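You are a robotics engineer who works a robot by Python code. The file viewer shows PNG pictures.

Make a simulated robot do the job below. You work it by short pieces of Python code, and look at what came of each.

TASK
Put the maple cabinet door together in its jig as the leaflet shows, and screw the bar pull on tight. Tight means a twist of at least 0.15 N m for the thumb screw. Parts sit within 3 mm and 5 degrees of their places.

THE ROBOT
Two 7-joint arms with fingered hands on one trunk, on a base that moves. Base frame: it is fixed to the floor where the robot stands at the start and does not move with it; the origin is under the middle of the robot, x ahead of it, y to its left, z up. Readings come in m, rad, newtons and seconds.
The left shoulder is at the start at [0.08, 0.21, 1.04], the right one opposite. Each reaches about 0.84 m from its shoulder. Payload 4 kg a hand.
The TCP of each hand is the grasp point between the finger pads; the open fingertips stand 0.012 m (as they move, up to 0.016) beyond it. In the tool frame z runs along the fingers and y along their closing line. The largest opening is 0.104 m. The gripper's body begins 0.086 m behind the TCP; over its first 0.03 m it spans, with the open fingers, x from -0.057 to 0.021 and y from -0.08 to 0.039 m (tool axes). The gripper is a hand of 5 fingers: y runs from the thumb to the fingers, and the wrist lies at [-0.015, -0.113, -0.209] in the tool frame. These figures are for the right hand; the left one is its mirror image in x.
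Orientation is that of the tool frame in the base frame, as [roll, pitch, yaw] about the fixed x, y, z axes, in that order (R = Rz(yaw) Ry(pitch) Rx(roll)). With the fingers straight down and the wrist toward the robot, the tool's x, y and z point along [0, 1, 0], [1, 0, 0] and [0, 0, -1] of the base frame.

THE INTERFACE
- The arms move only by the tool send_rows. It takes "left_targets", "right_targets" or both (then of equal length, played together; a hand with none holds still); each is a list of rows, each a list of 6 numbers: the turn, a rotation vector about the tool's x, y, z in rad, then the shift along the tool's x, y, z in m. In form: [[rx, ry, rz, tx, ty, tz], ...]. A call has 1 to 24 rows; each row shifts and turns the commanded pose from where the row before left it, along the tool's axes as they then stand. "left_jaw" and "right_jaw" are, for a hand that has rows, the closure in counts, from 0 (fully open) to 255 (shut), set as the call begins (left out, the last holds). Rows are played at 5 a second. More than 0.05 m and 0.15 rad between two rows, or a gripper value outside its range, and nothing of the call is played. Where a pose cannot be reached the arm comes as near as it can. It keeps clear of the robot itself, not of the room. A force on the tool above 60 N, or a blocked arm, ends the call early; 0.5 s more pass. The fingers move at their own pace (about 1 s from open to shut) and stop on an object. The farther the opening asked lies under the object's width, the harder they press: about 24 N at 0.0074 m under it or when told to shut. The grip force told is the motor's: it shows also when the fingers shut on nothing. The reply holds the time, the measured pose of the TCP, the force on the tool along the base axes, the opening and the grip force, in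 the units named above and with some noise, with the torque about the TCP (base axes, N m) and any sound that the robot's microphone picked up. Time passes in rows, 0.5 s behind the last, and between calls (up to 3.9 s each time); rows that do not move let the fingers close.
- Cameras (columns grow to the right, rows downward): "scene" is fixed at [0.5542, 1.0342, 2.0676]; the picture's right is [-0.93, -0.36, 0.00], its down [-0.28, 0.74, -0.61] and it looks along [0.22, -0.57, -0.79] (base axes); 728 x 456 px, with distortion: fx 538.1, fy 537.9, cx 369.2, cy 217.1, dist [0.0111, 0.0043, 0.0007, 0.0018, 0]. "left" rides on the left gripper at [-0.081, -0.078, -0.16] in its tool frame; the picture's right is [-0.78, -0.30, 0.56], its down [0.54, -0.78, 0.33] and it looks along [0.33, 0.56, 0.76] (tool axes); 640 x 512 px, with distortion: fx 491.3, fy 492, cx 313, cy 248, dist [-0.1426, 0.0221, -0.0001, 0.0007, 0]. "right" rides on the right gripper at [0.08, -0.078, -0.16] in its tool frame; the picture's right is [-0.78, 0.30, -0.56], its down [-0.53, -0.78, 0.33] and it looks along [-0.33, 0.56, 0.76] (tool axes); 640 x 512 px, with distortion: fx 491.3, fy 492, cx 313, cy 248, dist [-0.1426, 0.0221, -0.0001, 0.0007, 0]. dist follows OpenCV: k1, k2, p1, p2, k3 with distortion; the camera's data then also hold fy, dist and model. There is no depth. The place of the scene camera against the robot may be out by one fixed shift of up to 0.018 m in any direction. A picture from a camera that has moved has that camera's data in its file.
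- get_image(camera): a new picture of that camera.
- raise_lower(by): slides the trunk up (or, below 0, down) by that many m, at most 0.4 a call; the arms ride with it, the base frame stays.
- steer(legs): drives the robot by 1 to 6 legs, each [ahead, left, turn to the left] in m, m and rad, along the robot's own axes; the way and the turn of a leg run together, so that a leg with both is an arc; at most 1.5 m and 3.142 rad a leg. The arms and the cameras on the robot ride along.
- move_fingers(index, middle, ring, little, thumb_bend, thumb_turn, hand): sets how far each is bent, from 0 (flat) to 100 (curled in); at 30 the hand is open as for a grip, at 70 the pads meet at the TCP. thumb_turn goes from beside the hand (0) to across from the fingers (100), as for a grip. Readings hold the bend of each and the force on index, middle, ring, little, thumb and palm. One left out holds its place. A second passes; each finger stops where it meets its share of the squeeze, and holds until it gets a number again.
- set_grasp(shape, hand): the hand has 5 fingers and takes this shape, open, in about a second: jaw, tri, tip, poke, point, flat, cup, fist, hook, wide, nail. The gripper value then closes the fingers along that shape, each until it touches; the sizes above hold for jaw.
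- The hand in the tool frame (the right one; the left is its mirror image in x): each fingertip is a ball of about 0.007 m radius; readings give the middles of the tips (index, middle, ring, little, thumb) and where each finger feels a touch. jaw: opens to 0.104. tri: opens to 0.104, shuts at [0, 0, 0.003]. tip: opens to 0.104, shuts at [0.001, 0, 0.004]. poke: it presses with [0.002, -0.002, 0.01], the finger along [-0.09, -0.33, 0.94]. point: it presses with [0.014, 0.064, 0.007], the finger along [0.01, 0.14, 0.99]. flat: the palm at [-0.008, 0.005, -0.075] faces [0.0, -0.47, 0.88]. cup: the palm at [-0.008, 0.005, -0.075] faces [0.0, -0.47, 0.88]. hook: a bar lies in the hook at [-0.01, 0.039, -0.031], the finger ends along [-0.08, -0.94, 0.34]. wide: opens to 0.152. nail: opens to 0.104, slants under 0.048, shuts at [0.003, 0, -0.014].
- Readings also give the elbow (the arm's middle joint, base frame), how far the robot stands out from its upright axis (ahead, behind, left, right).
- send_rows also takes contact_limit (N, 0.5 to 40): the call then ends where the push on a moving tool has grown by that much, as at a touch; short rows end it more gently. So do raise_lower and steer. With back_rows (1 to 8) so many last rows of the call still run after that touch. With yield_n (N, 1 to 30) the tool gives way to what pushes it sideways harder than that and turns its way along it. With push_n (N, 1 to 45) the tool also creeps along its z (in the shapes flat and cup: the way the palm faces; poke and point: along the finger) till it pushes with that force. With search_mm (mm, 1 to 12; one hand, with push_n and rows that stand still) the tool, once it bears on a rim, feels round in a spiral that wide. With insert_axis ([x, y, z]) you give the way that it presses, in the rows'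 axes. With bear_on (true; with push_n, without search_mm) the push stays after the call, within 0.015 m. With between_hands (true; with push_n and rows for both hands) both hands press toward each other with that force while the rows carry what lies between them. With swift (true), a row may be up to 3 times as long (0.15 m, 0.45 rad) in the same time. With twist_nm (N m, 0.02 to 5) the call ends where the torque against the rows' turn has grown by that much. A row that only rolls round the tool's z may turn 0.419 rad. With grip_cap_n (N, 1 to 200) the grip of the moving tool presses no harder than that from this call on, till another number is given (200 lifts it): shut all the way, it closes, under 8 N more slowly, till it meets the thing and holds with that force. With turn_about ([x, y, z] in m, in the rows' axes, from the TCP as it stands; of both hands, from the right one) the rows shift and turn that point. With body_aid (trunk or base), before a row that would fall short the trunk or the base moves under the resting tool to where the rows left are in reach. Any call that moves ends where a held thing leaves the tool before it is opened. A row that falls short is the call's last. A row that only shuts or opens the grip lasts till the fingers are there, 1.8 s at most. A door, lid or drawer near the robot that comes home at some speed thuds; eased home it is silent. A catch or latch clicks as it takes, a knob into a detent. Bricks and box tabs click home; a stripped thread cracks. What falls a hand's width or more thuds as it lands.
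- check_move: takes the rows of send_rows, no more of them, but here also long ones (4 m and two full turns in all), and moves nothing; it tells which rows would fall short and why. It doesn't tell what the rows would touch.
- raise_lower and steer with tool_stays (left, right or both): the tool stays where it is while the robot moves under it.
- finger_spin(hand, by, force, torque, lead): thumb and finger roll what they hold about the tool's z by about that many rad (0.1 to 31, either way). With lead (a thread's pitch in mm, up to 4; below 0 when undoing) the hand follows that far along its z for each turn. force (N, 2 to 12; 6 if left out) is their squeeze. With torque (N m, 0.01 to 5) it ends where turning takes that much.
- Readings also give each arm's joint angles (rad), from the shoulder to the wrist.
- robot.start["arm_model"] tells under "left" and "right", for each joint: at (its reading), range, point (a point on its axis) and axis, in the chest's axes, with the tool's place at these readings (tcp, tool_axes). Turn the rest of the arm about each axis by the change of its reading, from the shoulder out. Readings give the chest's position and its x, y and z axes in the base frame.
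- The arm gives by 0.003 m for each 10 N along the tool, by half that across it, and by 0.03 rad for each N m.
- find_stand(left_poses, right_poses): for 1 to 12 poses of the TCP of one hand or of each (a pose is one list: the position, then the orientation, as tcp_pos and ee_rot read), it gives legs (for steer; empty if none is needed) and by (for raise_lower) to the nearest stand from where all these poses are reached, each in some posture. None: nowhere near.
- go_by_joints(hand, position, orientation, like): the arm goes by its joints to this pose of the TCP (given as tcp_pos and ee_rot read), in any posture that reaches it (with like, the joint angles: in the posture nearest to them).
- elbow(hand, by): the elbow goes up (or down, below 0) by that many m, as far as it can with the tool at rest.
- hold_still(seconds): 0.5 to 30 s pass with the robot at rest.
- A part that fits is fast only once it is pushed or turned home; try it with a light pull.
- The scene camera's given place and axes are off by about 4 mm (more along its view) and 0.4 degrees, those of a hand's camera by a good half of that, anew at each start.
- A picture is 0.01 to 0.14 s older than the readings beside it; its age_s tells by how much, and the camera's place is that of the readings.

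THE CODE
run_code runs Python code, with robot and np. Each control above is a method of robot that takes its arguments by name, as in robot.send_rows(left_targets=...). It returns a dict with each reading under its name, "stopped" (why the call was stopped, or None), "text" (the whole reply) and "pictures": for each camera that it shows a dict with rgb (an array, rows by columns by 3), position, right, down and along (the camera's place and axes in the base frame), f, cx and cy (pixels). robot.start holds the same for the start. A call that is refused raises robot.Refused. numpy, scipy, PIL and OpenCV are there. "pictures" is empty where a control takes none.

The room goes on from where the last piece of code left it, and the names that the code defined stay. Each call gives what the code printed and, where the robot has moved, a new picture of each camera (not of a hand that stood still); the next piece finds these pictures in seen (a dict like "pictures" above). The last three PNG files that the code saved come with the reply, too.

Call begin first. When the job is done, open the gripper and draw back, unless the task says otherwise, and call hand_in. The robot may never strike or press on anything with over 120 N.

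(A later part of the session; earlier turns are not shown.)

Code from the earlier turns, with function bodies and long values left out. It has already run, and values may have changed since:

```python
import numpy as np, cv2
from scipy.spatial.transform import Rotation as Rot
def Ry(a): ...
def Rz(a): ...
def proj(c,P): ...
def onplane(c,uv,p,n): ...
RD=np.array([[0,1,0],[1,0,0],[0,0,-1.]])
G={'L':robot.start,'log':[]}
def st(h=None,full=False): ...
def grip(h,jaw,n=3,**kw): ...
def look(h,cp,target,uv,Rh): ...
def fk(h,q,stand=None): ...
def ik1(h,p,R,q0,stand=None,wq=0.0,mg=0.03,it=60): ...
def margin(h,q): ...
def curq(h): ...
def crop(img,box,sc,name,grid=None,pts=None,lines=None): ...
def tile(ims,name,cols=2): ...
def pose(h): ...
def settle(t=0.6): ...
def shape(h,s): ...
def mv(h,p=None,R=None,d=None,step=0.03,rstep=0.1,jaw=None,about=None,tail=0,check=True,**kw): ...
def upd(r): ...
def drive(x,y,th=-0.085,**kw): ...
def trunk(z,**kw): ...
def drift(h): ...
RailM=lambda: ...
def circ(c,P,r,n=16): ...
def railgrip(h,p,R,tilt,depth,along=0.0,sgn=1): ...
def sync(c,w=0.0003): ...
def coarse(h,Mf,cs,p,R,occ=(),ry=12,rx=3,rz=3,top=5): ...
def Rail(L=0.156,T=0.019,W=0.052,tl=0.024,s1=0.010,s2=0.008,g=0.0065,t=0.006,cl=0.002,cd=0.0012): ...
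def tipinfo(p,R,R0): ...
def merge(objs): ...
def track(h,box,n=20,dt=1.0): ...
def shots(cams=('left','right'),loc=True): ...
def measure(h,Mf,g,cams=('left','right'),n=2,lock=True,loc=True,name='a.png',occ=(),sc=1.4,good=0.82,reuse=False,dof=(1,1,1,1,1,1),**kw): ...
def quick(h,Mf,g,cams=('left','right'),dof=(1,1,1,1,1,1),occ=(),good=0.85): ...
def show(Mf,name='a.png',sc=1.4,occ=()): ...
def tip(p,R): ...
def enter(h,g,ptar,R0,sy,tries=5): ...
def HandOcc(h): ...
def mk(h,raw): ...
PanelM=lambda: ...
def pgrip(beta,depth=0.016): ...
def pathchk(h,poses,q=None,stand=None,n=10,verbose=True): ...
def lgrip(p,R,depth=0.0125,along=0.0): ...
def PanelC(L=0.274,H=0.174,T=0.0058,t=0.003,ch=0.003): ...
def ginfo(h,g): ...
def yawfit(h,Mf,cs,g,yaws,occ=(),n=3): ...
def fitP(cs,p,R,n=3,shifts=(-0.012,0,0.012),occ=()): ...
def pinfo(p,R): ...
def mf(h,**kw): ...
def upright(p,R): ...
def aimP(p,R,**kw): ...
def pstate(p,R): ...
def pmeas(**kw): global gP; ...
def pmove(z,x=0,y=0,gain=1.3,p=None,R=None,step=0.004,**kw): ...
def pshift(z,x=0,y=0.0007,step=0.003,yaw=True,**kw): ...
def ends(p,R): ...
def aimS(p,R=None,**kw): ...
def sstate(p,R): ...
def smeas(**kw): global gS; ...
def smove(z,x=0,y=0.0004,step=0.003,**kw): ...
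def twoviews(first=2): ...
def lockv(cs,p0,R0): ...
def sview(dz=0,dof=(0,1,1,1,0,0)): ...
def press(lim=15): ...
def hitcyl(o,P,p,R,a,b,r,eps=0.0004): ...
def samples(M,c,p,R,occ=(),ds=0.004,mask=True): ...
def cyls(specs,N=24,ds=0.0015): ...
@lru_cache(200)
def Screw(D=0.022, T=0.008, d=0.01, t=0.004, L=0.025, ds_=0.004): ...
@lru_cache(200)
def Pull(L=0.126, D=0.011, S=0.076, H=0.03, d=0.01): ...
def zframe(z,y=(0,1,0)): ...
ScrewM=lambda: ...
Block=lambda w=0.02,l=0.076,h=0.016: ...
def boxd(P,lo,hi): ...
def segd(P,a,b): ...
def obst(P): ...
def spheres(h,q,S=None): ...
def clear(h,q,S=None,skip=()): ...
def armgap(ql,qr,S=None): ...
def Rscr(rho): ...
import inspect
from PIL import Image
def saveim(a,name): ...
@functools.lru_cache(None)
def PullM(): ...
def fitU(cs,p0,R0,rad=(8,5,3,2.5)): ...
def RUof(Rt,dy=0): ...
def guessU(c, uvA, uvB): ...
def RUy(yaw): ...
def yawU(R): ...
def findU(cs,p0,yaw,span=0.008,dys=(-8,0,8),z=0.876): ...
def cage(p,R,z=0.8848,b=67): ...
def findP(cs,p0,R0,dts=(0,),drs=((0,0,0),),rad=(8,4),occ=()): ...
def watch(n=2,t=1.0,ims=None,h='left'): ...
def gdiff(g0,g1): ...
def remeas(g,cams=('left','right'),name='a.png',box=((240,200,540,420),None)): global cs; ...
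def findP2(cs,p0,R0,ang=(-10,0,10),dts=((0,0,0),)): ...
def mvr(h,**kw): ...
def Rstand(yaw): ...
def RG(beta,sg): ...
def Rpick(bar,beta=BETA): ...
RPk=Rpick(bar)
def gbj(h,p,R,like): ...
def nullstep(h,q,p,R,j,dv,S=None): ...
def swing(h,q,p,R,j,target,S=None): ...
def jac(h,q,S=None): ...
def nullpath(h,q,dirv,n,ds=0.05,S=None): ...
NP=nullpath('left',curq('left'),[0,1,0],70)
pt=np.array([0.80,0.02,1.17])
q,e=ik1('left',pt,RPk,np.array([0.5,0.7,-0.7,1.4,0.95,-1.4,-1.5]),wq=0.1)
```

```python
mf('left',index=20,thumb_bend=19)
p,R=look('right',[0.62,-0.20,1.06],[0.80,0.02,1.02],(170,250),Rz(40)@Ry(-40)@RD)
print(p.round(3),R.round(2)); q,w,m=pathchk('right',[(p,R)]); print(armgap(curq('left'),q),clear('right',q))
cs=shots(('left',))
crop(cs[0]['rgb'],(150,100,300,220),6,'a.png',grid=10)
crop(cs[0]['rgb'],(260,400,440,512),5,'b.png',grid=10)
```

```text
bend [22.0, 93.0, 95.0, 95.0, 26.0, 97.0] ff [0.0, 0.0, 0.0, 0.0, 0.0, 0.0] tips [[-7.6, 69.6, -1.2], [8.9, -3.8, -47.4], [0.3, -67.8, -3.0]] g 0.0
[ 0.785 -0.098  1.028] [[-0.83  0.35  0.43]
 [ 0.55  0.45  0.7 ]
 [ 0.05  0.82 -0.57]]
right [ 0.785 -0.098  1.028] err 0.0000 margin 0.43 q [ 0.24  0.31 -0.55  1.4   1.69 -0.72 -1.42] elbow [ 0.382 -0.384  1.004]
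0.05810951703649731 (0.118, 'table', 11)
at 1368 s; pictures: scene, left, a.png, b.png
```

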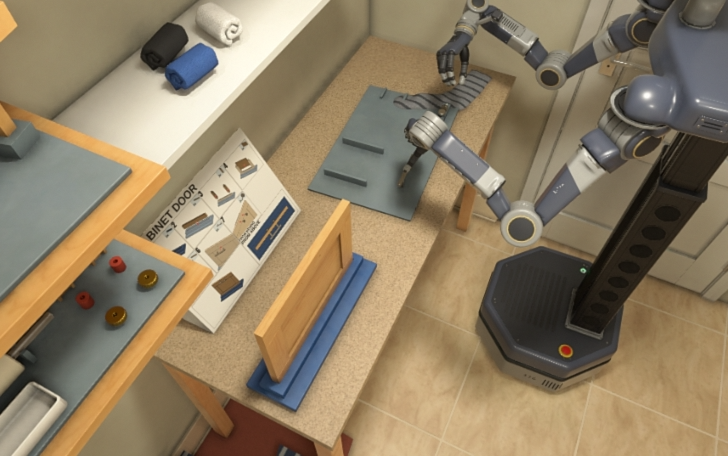

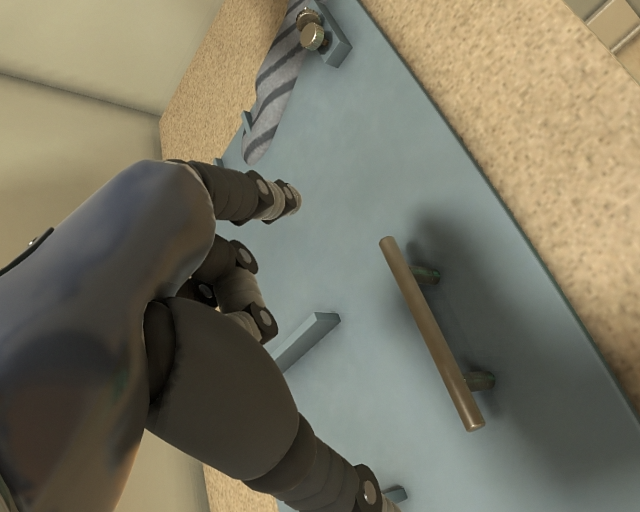

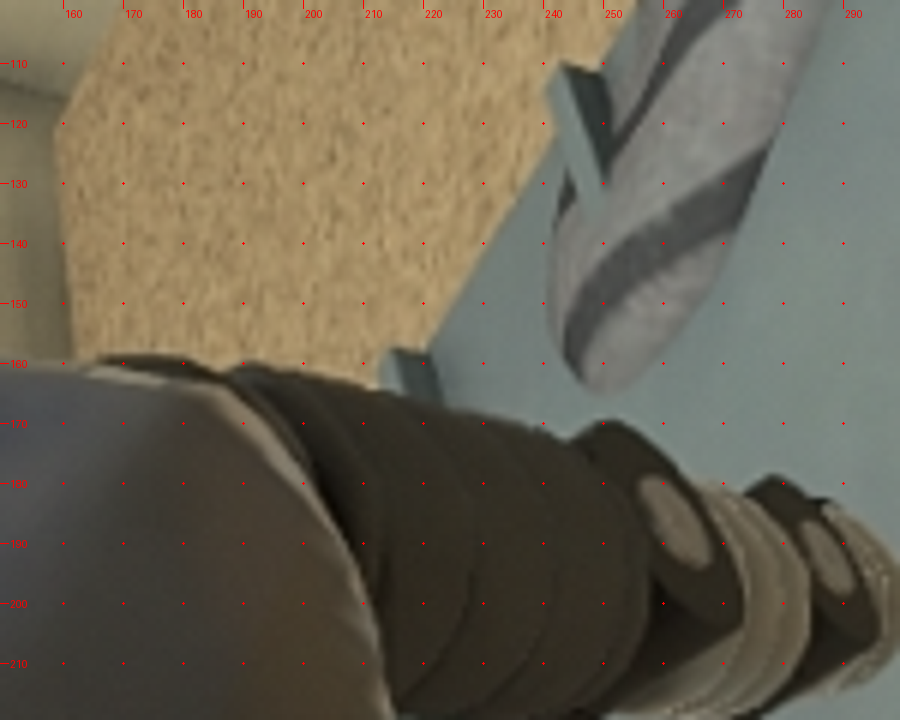

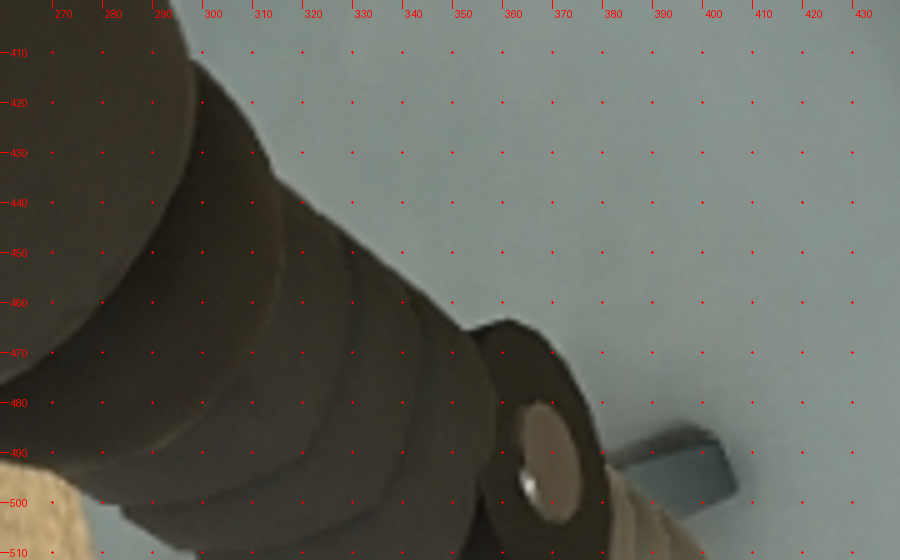

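```python
mv('left',p=[0.78,0.0,1.02],R=Rz(-5)@RD,step=0.02,rstep=0.08); settle()
cs=shots()
pl,Rl=pose('left')
uv=proj(cs[1],pl); print(uv)
crop(cs[1]['rgb'],(60,20,380,260),3.5,'a.png',grid=10)
print((np.array(G['L']['left_fingertips'])*1000).round(1))
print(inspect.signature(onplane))
```

```text
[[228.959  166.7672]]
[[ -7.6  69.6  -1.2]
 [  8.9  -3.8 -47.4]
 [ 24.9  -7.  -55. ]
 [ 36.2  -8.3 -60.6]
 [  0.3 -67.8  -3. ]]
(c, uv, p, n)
at 1373 s; pictures: scene, left, a.png
```

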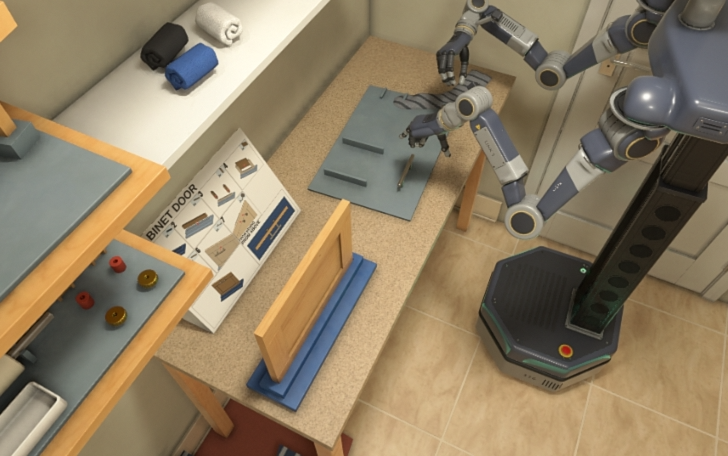

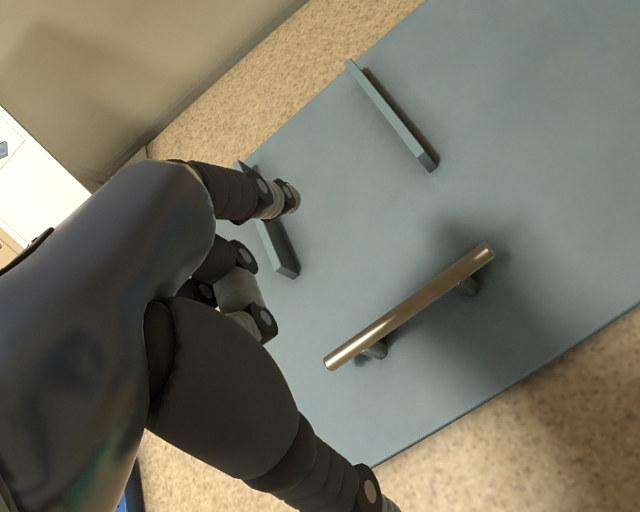

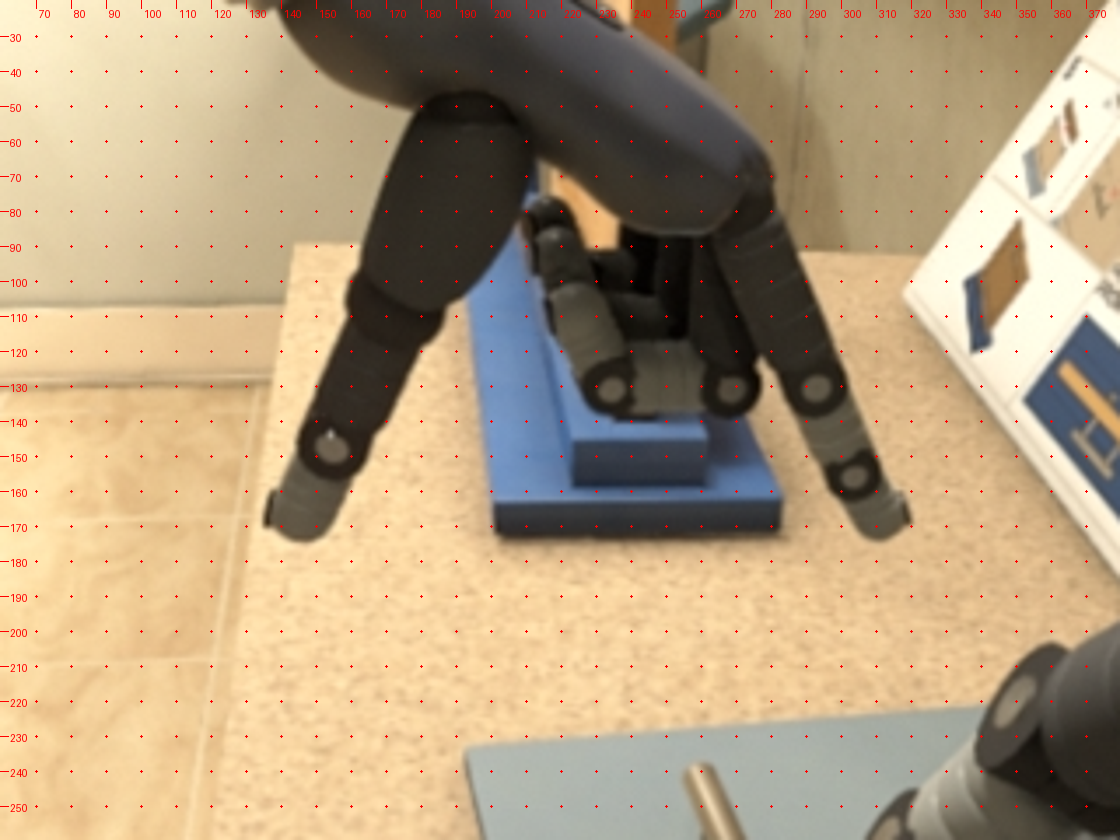

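```python
shape('left','tri')
ims=[]
def rview(box=(170,60,320,200),sc=3.6):
    im=robot.get_image(camera='right')['pictures']['right']['rgb']
    return Image.fromarray(im[box[1]:box[3],box[0]:box[2]]).resize((int((box[2]-box[0])*sc),int((box[3]-box[1])*sc)),Image.LANCZOS)
for fb,tb in ((57,74),(53,78),(50,82),(47,86),(44,92),(42,100)):
    mf('left',index=fb,middle=fb,thumb_bend=tb); ims.append(rview())
tile(ims,'a.png',cols=3)
```

```text
bend [51.0, 56.0, 95.0, 96.0, 75.0, 99.0] ff [0.0, 0.0, 0.0, 0.0, 0.0, 0.0] tips [[-6.8, 30.7, 6.5], [11.4, 25.3, 4.0], [-7.1, -0.6, 1.6]] g 0.1
bend [53.0, 53.0, 95.0, 96.0, 79.0, 99.0] ff [0.0, 0.0, 0.0, 0.1, 0.1, 0.0] tips [[-5.6, 28.7, 3.8], [11.0, 28.8, 3.9], [-9.6, 6.6, -2.9]] g 0.0
bend [50.0, 50.0, 95.0, 96.0, 81.0, 99.0] ff [0.0, 0.0, 0.1, 0.1, 0.1, 0.0] tips [[-5.8, 33.9, 4.2], [11.1, 32.7, 4.3], [-10.2, 13.4, -7.3]] g 0.1
bend [47.0, 47.0, 95.0, 96.0, 86.0, 99.0] ff [0.0, 0.0, 0.1, 0.1, 0.1, 0.0] tips [[-5.8, 36.7, 3.6], [11.0, 37.4, 3.4], [-9.6, 19.9, -11.6]] g 0.0
bend [44.0, 44.0, 95.0, 96.0, 89.0, 100.0] ff [0.1, 0.0, 0.0, 0.1, 0.0, 0.0] tips [[-6.4, 39.2, 3.2], [10.7, 41.1, 4.3], [-12.4, 27.8, -21.0]] g 0.1
bend [41.0, 42.0, 95.0, 96.0, 96.0, 100.0] ff [0.1, 0.1, 0.0, 0.0, 0.1, 0.0] tips [[-5.8, 45.7, 4.3], [11.2, 43.4, 4.2], [-13.5, 33.0, -29.2]] g 0.0
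at 1380 s; pictures: scene, left, a.png
```

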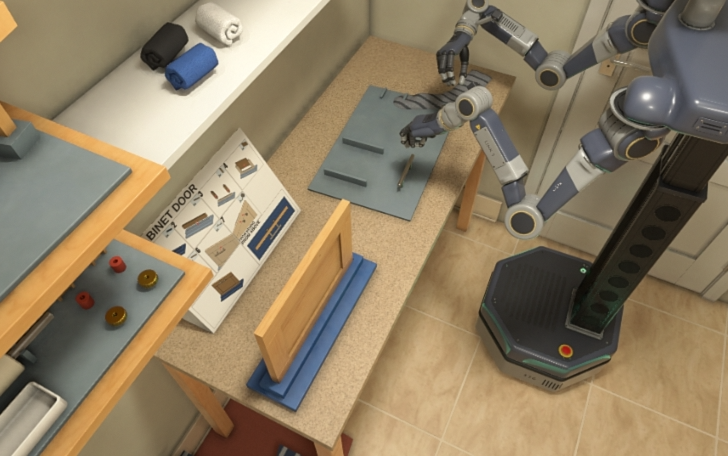

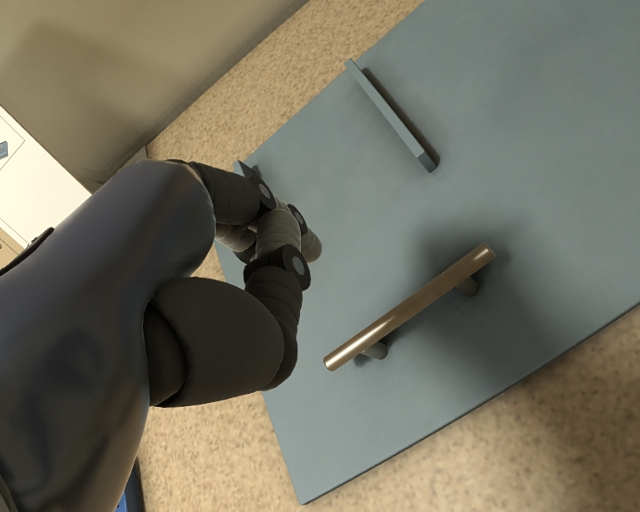

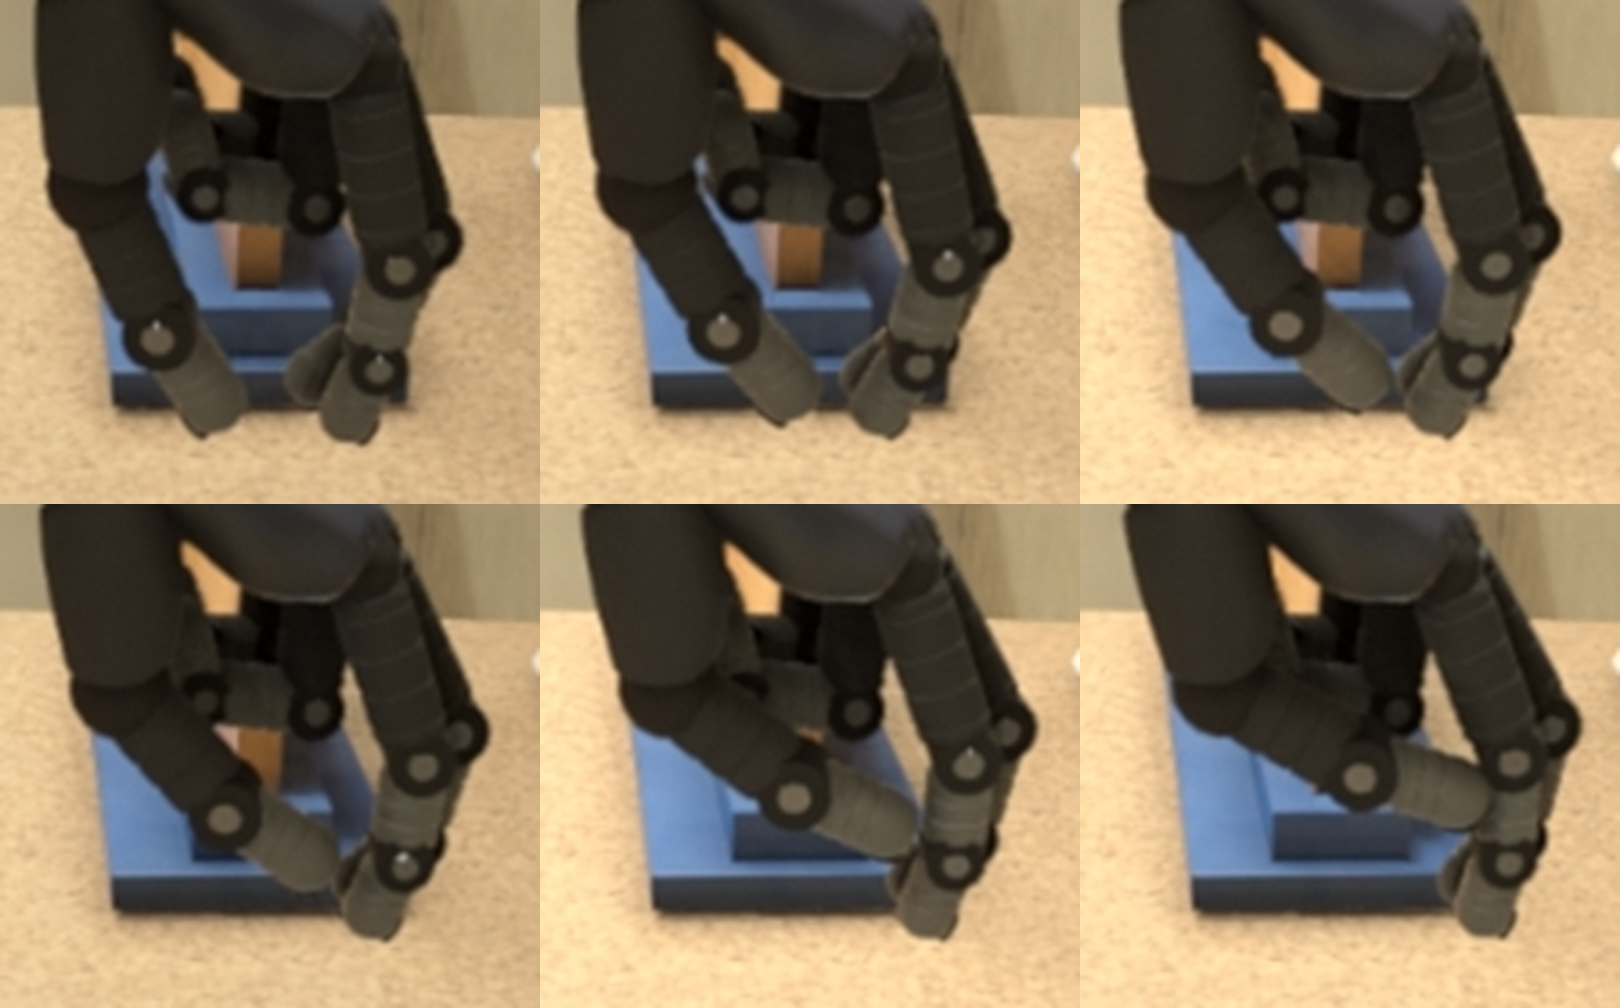

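```python
mf('left',thumb_bend=55)
ims=[]
for fb,tb in ((73,58),(75,58),(77,58),(80,58)):
    mf('left',index=fb,middle=fb,thumb_bend=tb); ims.append(rview((150,60,300,200)))
mf('left',index=67,ring=67,middle=79,thumb_bend=66); print((np.array(G['L']['left_fingertips'])*1000).round(1).tolist()); ims.append(rview((150,60,300,200)))
mf('left',index=70,ring=70,middle=82,thumb_bend=70); print((np.array(G['L']['left_fingertips'])*1000).round(1).tolist()); ims.append(rview((150,60,300,200)))
tile(ims,'a.png',cols=3)
```

```text
bend [42.0, 42.0, 95.0, 96.0, 50.0, 98.0] ff [0.0, 0.0, 0.1, 0.0, 0.1, 0.0] tips [[-5.7, 43.9, 4.1], [11.2, 43.4, 4.2], [-5.2, -28.1, 2.4]] g 0.1
bend [70.0, 70.0, 95.0, 96.0, 58.0, 98.0] ff [0.1, 0.2, 0.1, 0.2, 0.1, 0.0] tips [[-5.7, 8.5, 2.8], [11.1, 9.2, 2.1], [-5.1, -25.2, 2.9]] g 0.0
bend [75.0, 75.0, 95.0, 96.0, 57.0, 98.0] ff [0.0, 0.0, 0.1, 0.0, 0.1, 0.0] tips [[-5.4, -3.6, -3.1], [10.6, -2.0, -5.3], [-5.1, -25.2, 2.9]] g 0.0
bend [77.0, 77.0, 95.0, 96.0, 57.0, 98.0] ff [0.0, 0.0, 0.0, 0.0, 0.1, 0.0] tips [[-5.9, -8.9, -7.0], [10.7, -6.4, -10.1], [-5.1, -25.2, 2.9]] g 0.1
bend [80.0, 80.0, 95.0, 96.0, 57.0, 98.0] ff [0.1, 0.1, 0.0, 0.0, 0.0, 0.0] tips [[-4.5, -11.9, -14.5], [10.4, -9.9, -15.3], [-5.1, -25.2, 2.9]] g 0.0
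bend [72.0, 79.0, 83.0, 96.0, 66.0, 98.0] ff [0.0, 0.0, 0.0, 0.0, 0.0, 0.1] tips [[-4.9, 5.4, 1.1], [9.9, -9.3, -14.0], [-6.6, -14.2, 3.2]] g 0.0
[[-4.9, 5.4, 1.1], [9.9, -9.3, -14.0], [25.8, -3.4, -34.7], [36.3, -8.0, -61.7], [-6.6, -14.2, 3.2]]
bend [70.0, 82.0, 78.0, 96.0, 69.0, 98.0] ff [0.1, 0.1, 0.1, 0.0, 0.0, 0.0] tips [[-5.5, 6.9, 4.5], [10.0, -11.3, -20.4], [-6.3, -8.5, 1.8]] g 0.2
[[-5.5, 6.9, 4.5], [10.0, -11.3, -20.4], [26.3, -5.0, -18.0], [36.3, -8.0, -61.7], [-6.3, -8.5, 1.8]]
at 1387 s; pictures: scene, left, a.png
```

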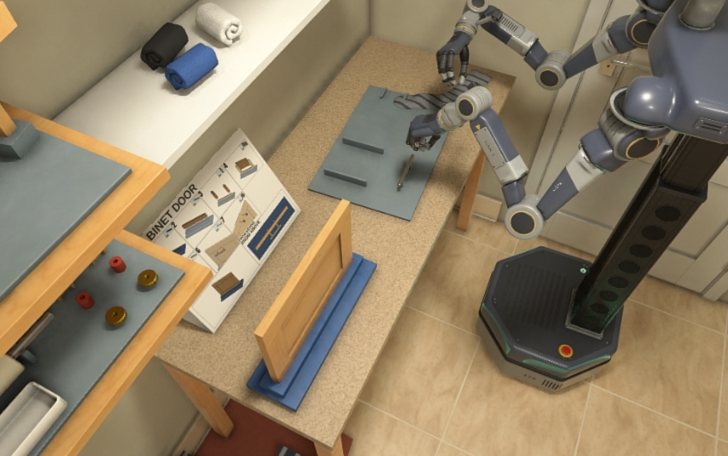

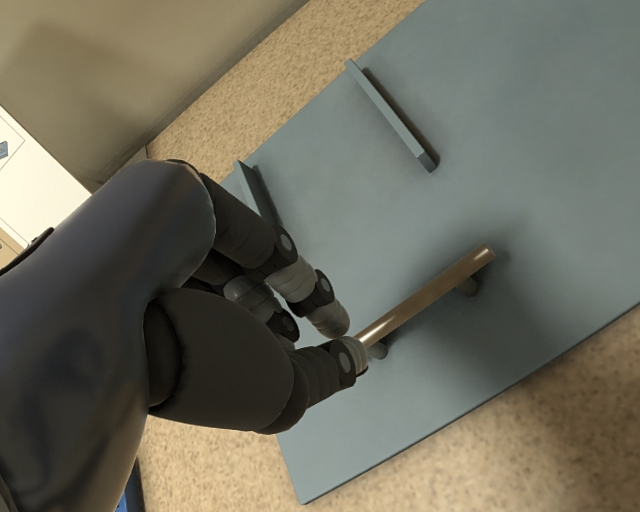

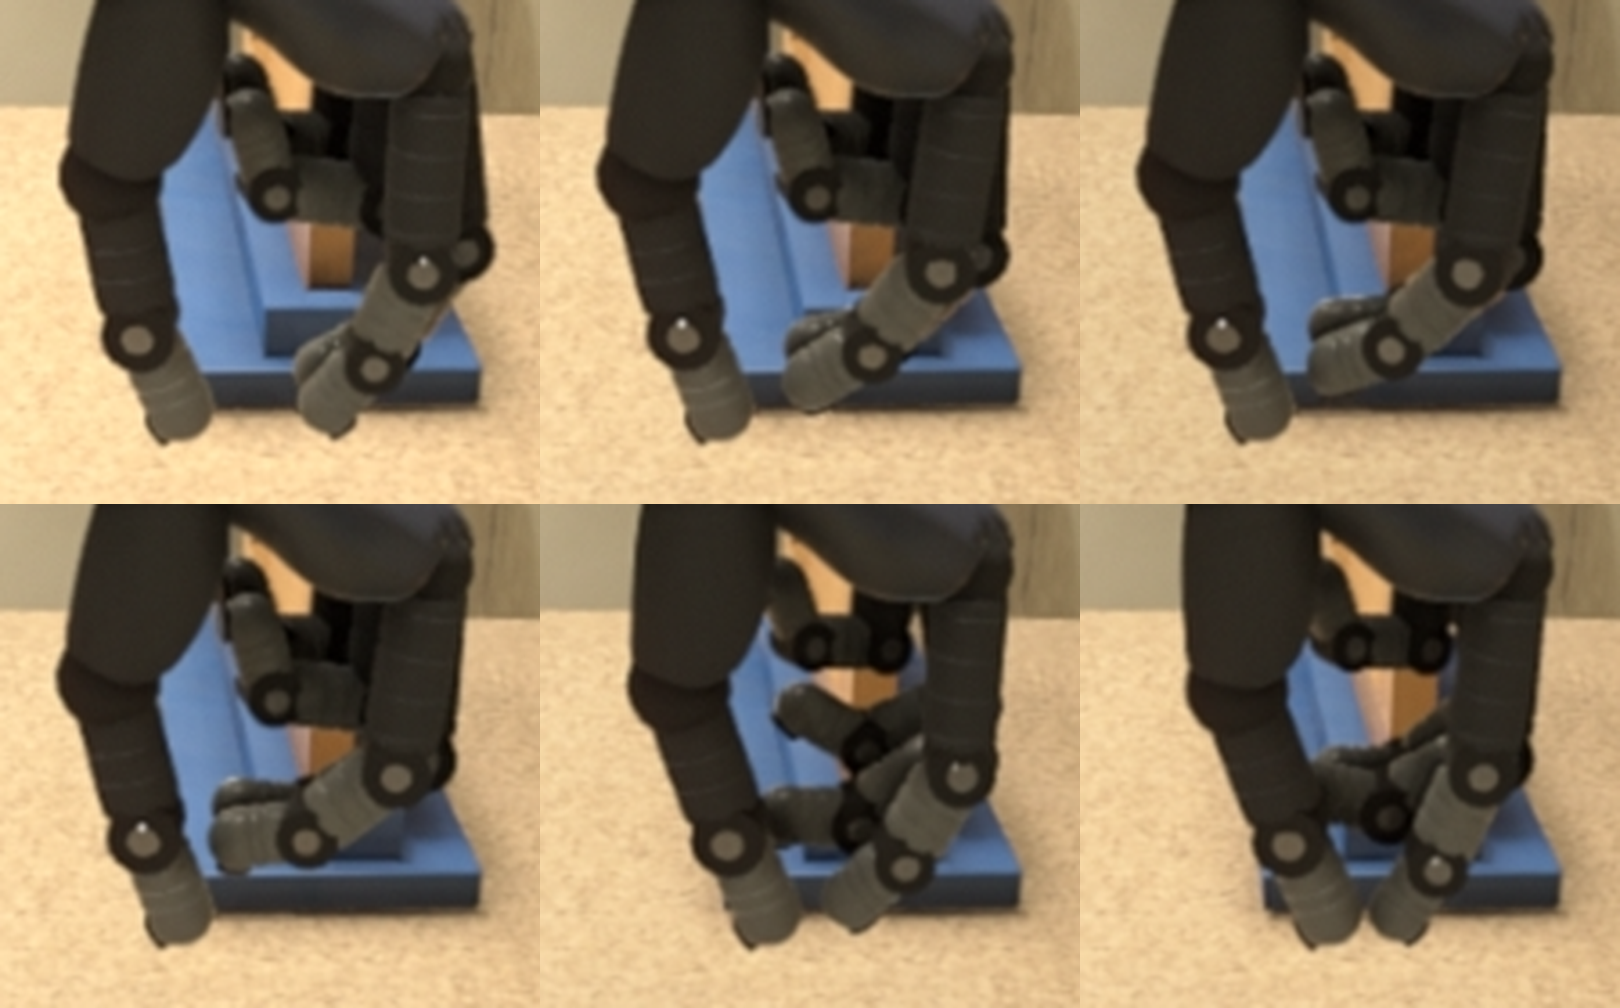

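```python
mf('left',index=40,middle=40,ring=95,thumb_bend=60,thumb_turn=100); watch(1,1.5)
ims=[]
for fb,tb in ((52,70),(52,73),(50,76),(48,79),(44,82),(40,86)):
    upd(robot.move_fingers(hand='left',index=fb,middle=fb,thumb_bend=tb,thumb_turn=100)); print(fb,tb,end=''); watch(1,1.0); ims.append(rview())
tile(ims,'a.png',cols=3)
```

```text
bend [45.0, 52.0, 91.0, 96.0, 60.0, 100.0] ff [0.0, 0.0, 0.0, 0.1, 0.1, 0.0] tips [[-5.4, 39.0, 5.4], [10.7, 30.4, 5.7], [0.5, -21.2, 3.0]] g 0.1
    [40.0, 40.0, 95.0, 96.0, 61.0, 100.0] [0.0, 0.0, 0.0, 0.0, 0.1, 0.0] [[-5.8, 45.7, 4.3], [10.0, 45.9, 4.1], [0.5, -21.2, 3.0]] [0.0, 0.19, -0.07]
52 70    [52.0, 52.0, 95.0, 96.0, 72.0, 100.0] [0.0, 0.0, 0.1, 0.0, 0.0, 0.0] [[-5.9, 30.8, 4.2], [11.0, 31.7, 4.1], [-0.5, -8.5, 2.6]] [0.17, 0.09, -0.26]
52 73    [52.0, 52.0, 95.0, 96.0, 75.0, 100.0] [0.0, 0.0, 0.0, 0.0, 0.0, 0.1] [[-5.9, 30.8, 4.2], [11.0, 31.7, 4.1], [-0.8, -1.9, 1.0]] [-0.02, -0.08, -0.27]
50 76    [50.0, 50.0, 95.0, 96.0, 76.0, 100.0] [0.1, 0.0, 0.0, 0.0, 0.0, 0.0] [[-6.3, 33.9, 3.9], [10.7, 33.3, 3.8], [-1.9, 2.6, -1.7]] [-0.17, 0.06, -0.12]
48 79    [48.0, 48.0, 95.0, 96.0, 79.0, 100.0] [0.0, 0.0, 0.0, 0.1, 0.0, 0.0] [[-6.0, 36.3, 4.0], [11.3, 35.5, 4.1], [-2.7, 9.0, -4.9]] [0.17, -0.05, -0.06]
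44 82    [44.0, 44.0, 95.0, 96.0, 82.0, 100.0] [0.0, 0.1, 0.1, 0.1, 0.0, 0.1] [[-6.2, 40.3, 4.2], [10.6, 41.0, 4.0], [-5.7, 14.8, -8.1]] [-0.09, -0.08, 0.16]
40 86    [40.0, 40.0, 95.0, 96.0, 86.0, 100.0] [0.1, 0.1, 0.0, 0.0, 0.1, 0.0] [[-6.2, 45.8, 3.8], [11.4, 45.6, 4.4], [-6.6, 19.8, -12.8]] [-0.08, -0.1, 0.25]
at 1402 s; pictures: scene, left, a.png
```

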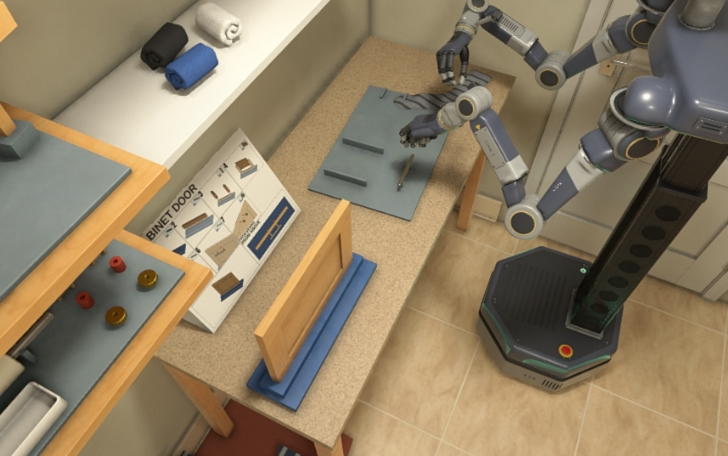

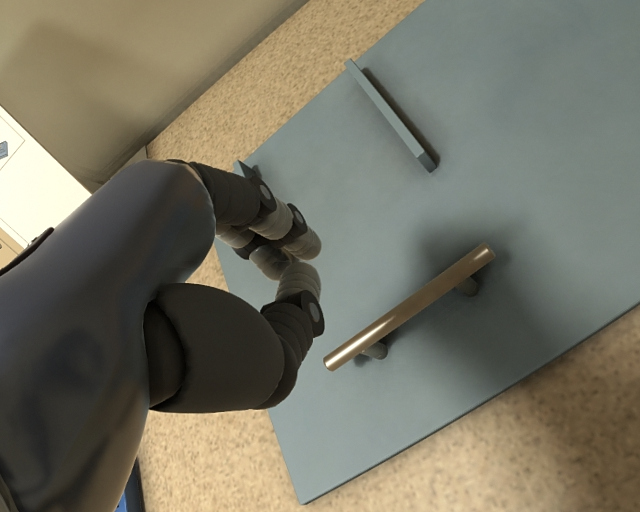

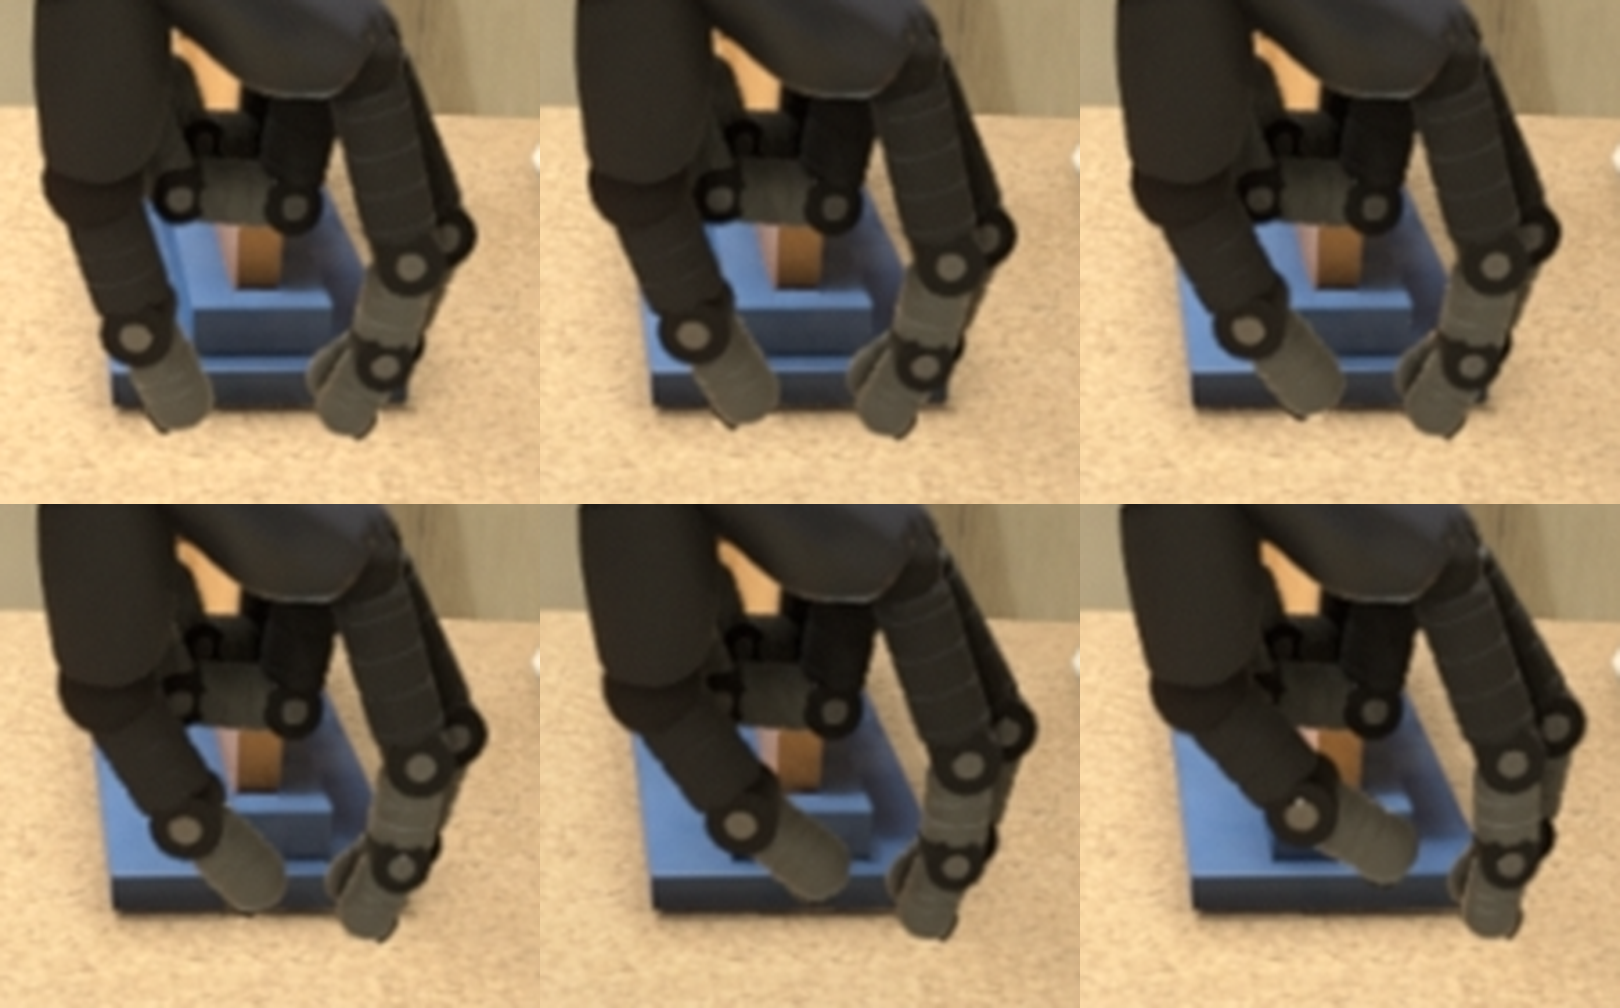

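```python
ims=[]
def tips(h='left'): return (np.array(G['L'][h+'_fingertips'])*1000).round(1)
for m_,o_ in ((0,20),(5,24),(10,29),(20,38),(22,0),(30,10)):
    upd(robot.move_fingers(hand='left',index=o_,ring=o_,middle=m_,little=95,thumb_bend=55,thumb_turn=100)); upd(robot.hold_still(seconds=1.5)); print(m_,o_,G['L']['left_bend'],tips()[:3].tolist()); ims.append(rview((230,50,380,190)))
tile(ims,'a.png',cols=3)
```

```text
0 20 [19.0, 0.0, 40.0, 95.0, 54.0, 99.0] [[-7.5, 72.8, -3.9], [11.0, 106.4, -20.0], [28.5, 48.2, -5.3]]
5 24 [25.0, 5.0, 24.0, 95.0, 58.0, 99.0] [[-7.5, 66.8, -0.8], [10.9, 98.7, -12.7], [28.0, 67.6, -2.9]]
10 29 [31.0, 10.0, 28.0, 95.0, 56.0, 100.0] [[-5.4, 56.5, 3.0], [10.8, 93.4, -8.7], [27.6, 62.2, -1.3]]
20 38 [38.0, 20.0, 38.0, 95.0, 52.0, 100.0] [[-5.4, 47.7, 3.8], [10.0, 77.0, 0.1], [26.8, 49.0, 0.4]]
22 0 [0.0, 22.0, 0.0, 95.0, 40.0, 100.0] [[-12.8, 96.2, -24.0], [10.8, 73.7, 1.5], [31.8, 97.2, -23.7]]
30 10 [9.0, 30.0, 10.0, 95.0, 58.0, 99.0] [[-10.1, 85.8, -12.4], [11.1, 58.3, 4.2], [31.0, 86.5, -13.4]]
at 1418 s; pictures: scene, left, a.png
```

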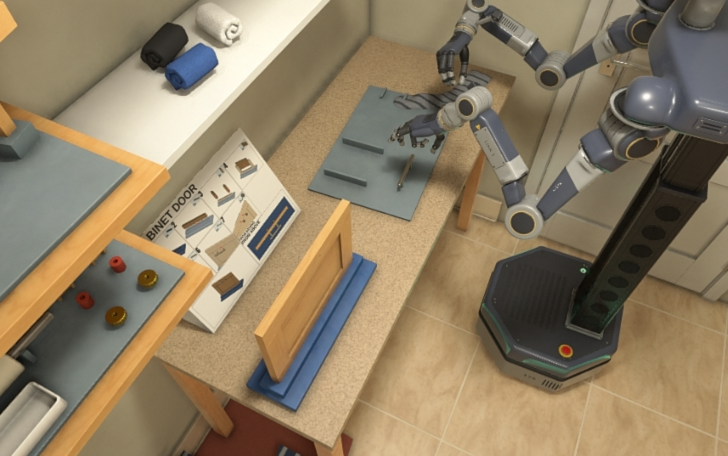

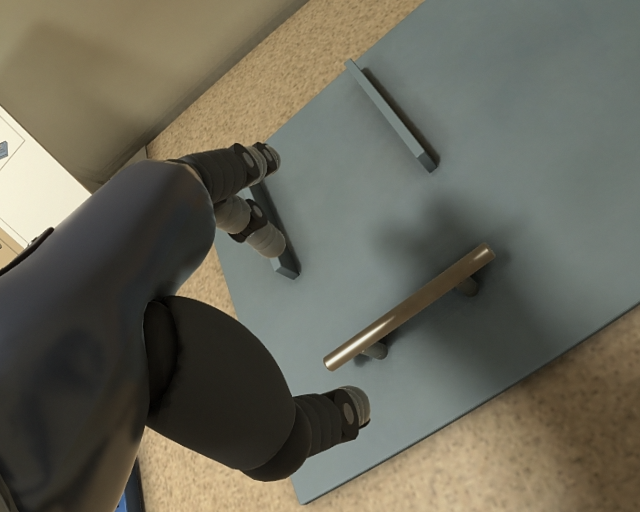

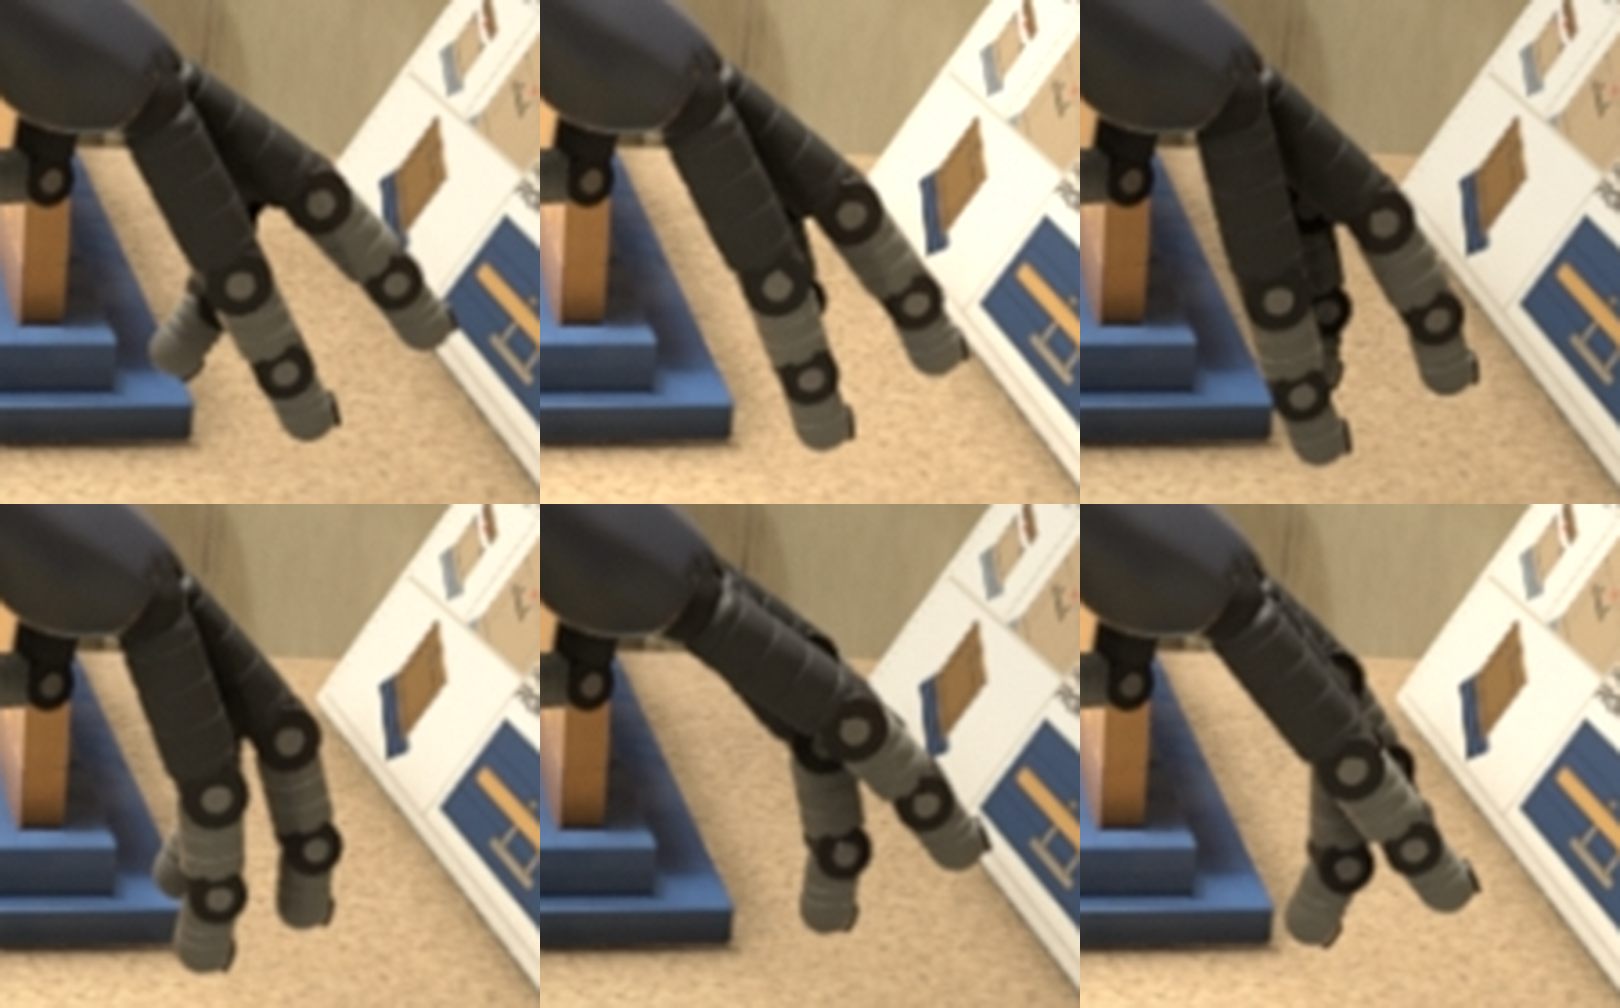

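```python
upd(robot.move_fingers(hand='left',index=33,ring=33,middle=17,little=95,thumb_bend=45,thumb_turn=100)); upd(robot.hold_still(seconds=1.5)); print(tips())
cA=shots(('right',))[0]
crop(cA['rgb'],(260,100,350,190),9,'a.png',grid=10)
upd(robot.move_fingers(hand='left',index=70,ring=33,middle=70,thumb_turn=100)); upd(robot.hold_still(seconds=1.5)); print(tips())
cB=shots(('right',))[0]
crop(cB['rgb'],(260,100,350,190),9,'b.png',grid=10)
```

```text
[[ -5.3  54.9   4.6]
 [ 11.5  80.3  -1.7]
 [ 28.1  56.1  -0.1]
 [ 34.5 -14.9 -58.7]
 [  0.2 -40.8   3.1]]
[[ -5.4   6.9   4.2]
 [ 11.5   6.8   4.2]
 [ 28.1  56.1  -0.1]
 [ 34.5 -14.9 -58.7]
 [  0.2 -40.8   3.1]]
at 1423 s; pictures: scene, left, a.png, b.png
```

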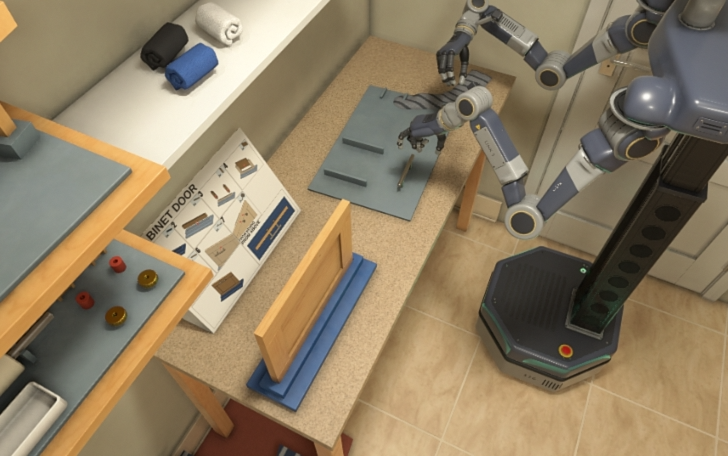

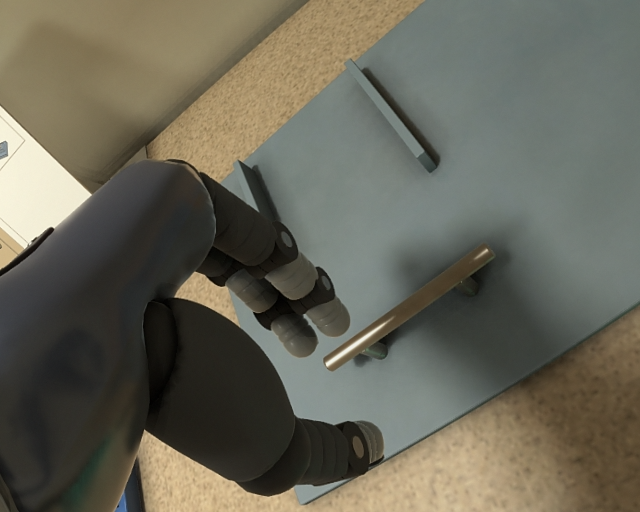

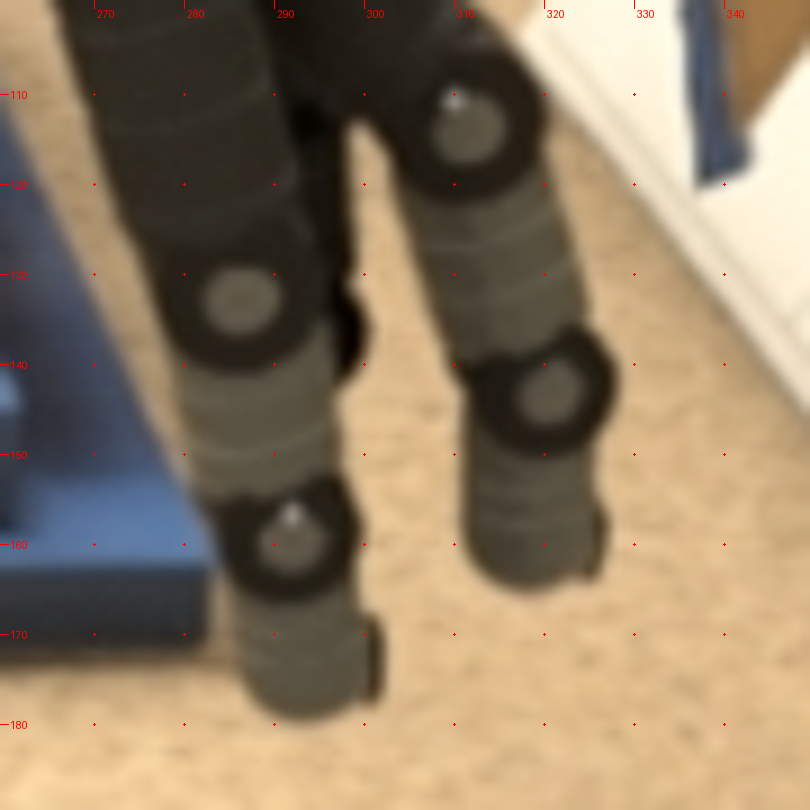

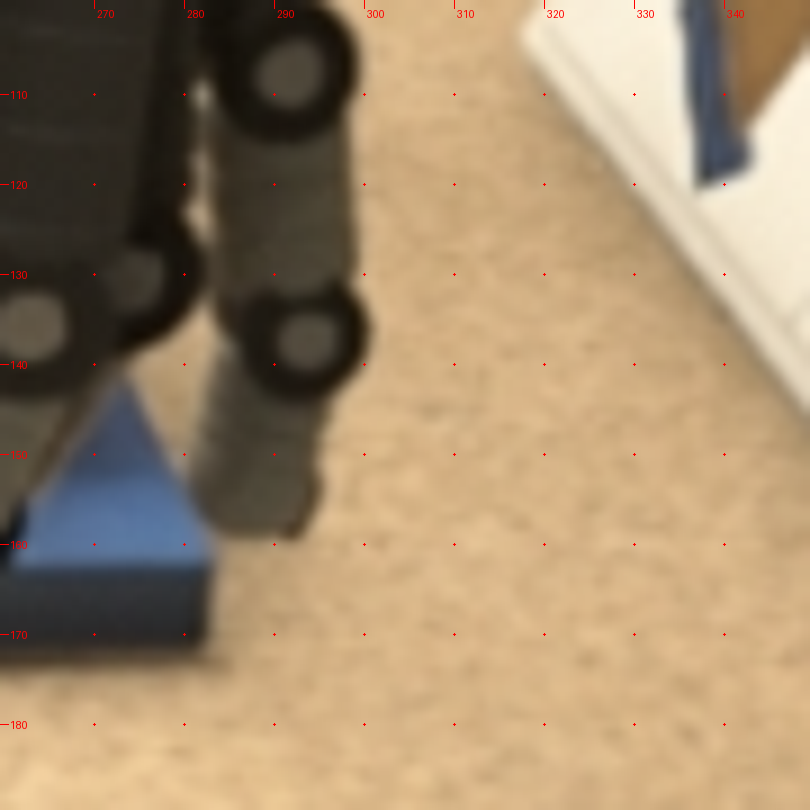

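```python
pl,Rl=pose('left')
def tl(c,uv,x): 
    P=np.array(onplane(c,uv,pl+Rl[:,0]*x,Rl[:,0])).ravel(); return (Rl.T@(P-pl)*1000).round(1)
for nm,c,x,pts in (('index',cA,-0.0055,[(286.3,132.8),(292,159.5),(293,172.5)]),('middle',cA,0.011,[(311.6,113.8),(320.7,143),(318.3,158.3)]),('ring',cB,0.028,[(292,107.8),(293.8,137.3),(287.5,152.8)])):
    print(nm,'PIP',tl(c,pts[0],x-0.0085),'DIP',tl(c,pts[1],x-0.0078),'tip',tl(c,pts[2],x))
```

```text
index PIP [-14.   44.2 -35.8] DIP [-13.3  51.1 -11.9] tip [-5.5 54.9  3.8]
middle PIP [  2.5  68.4 -46.5] DIP [  3.2  79.6 -20. ] tip [11.  81.5 -2.1]
ring PIP [ 19.5  55.3 -45.8] DIP [ 20.2  59.3 -18.5] tip [28.  56.6 -0.2]
at 1423 s; pictures: none, as the robot has not moved
```

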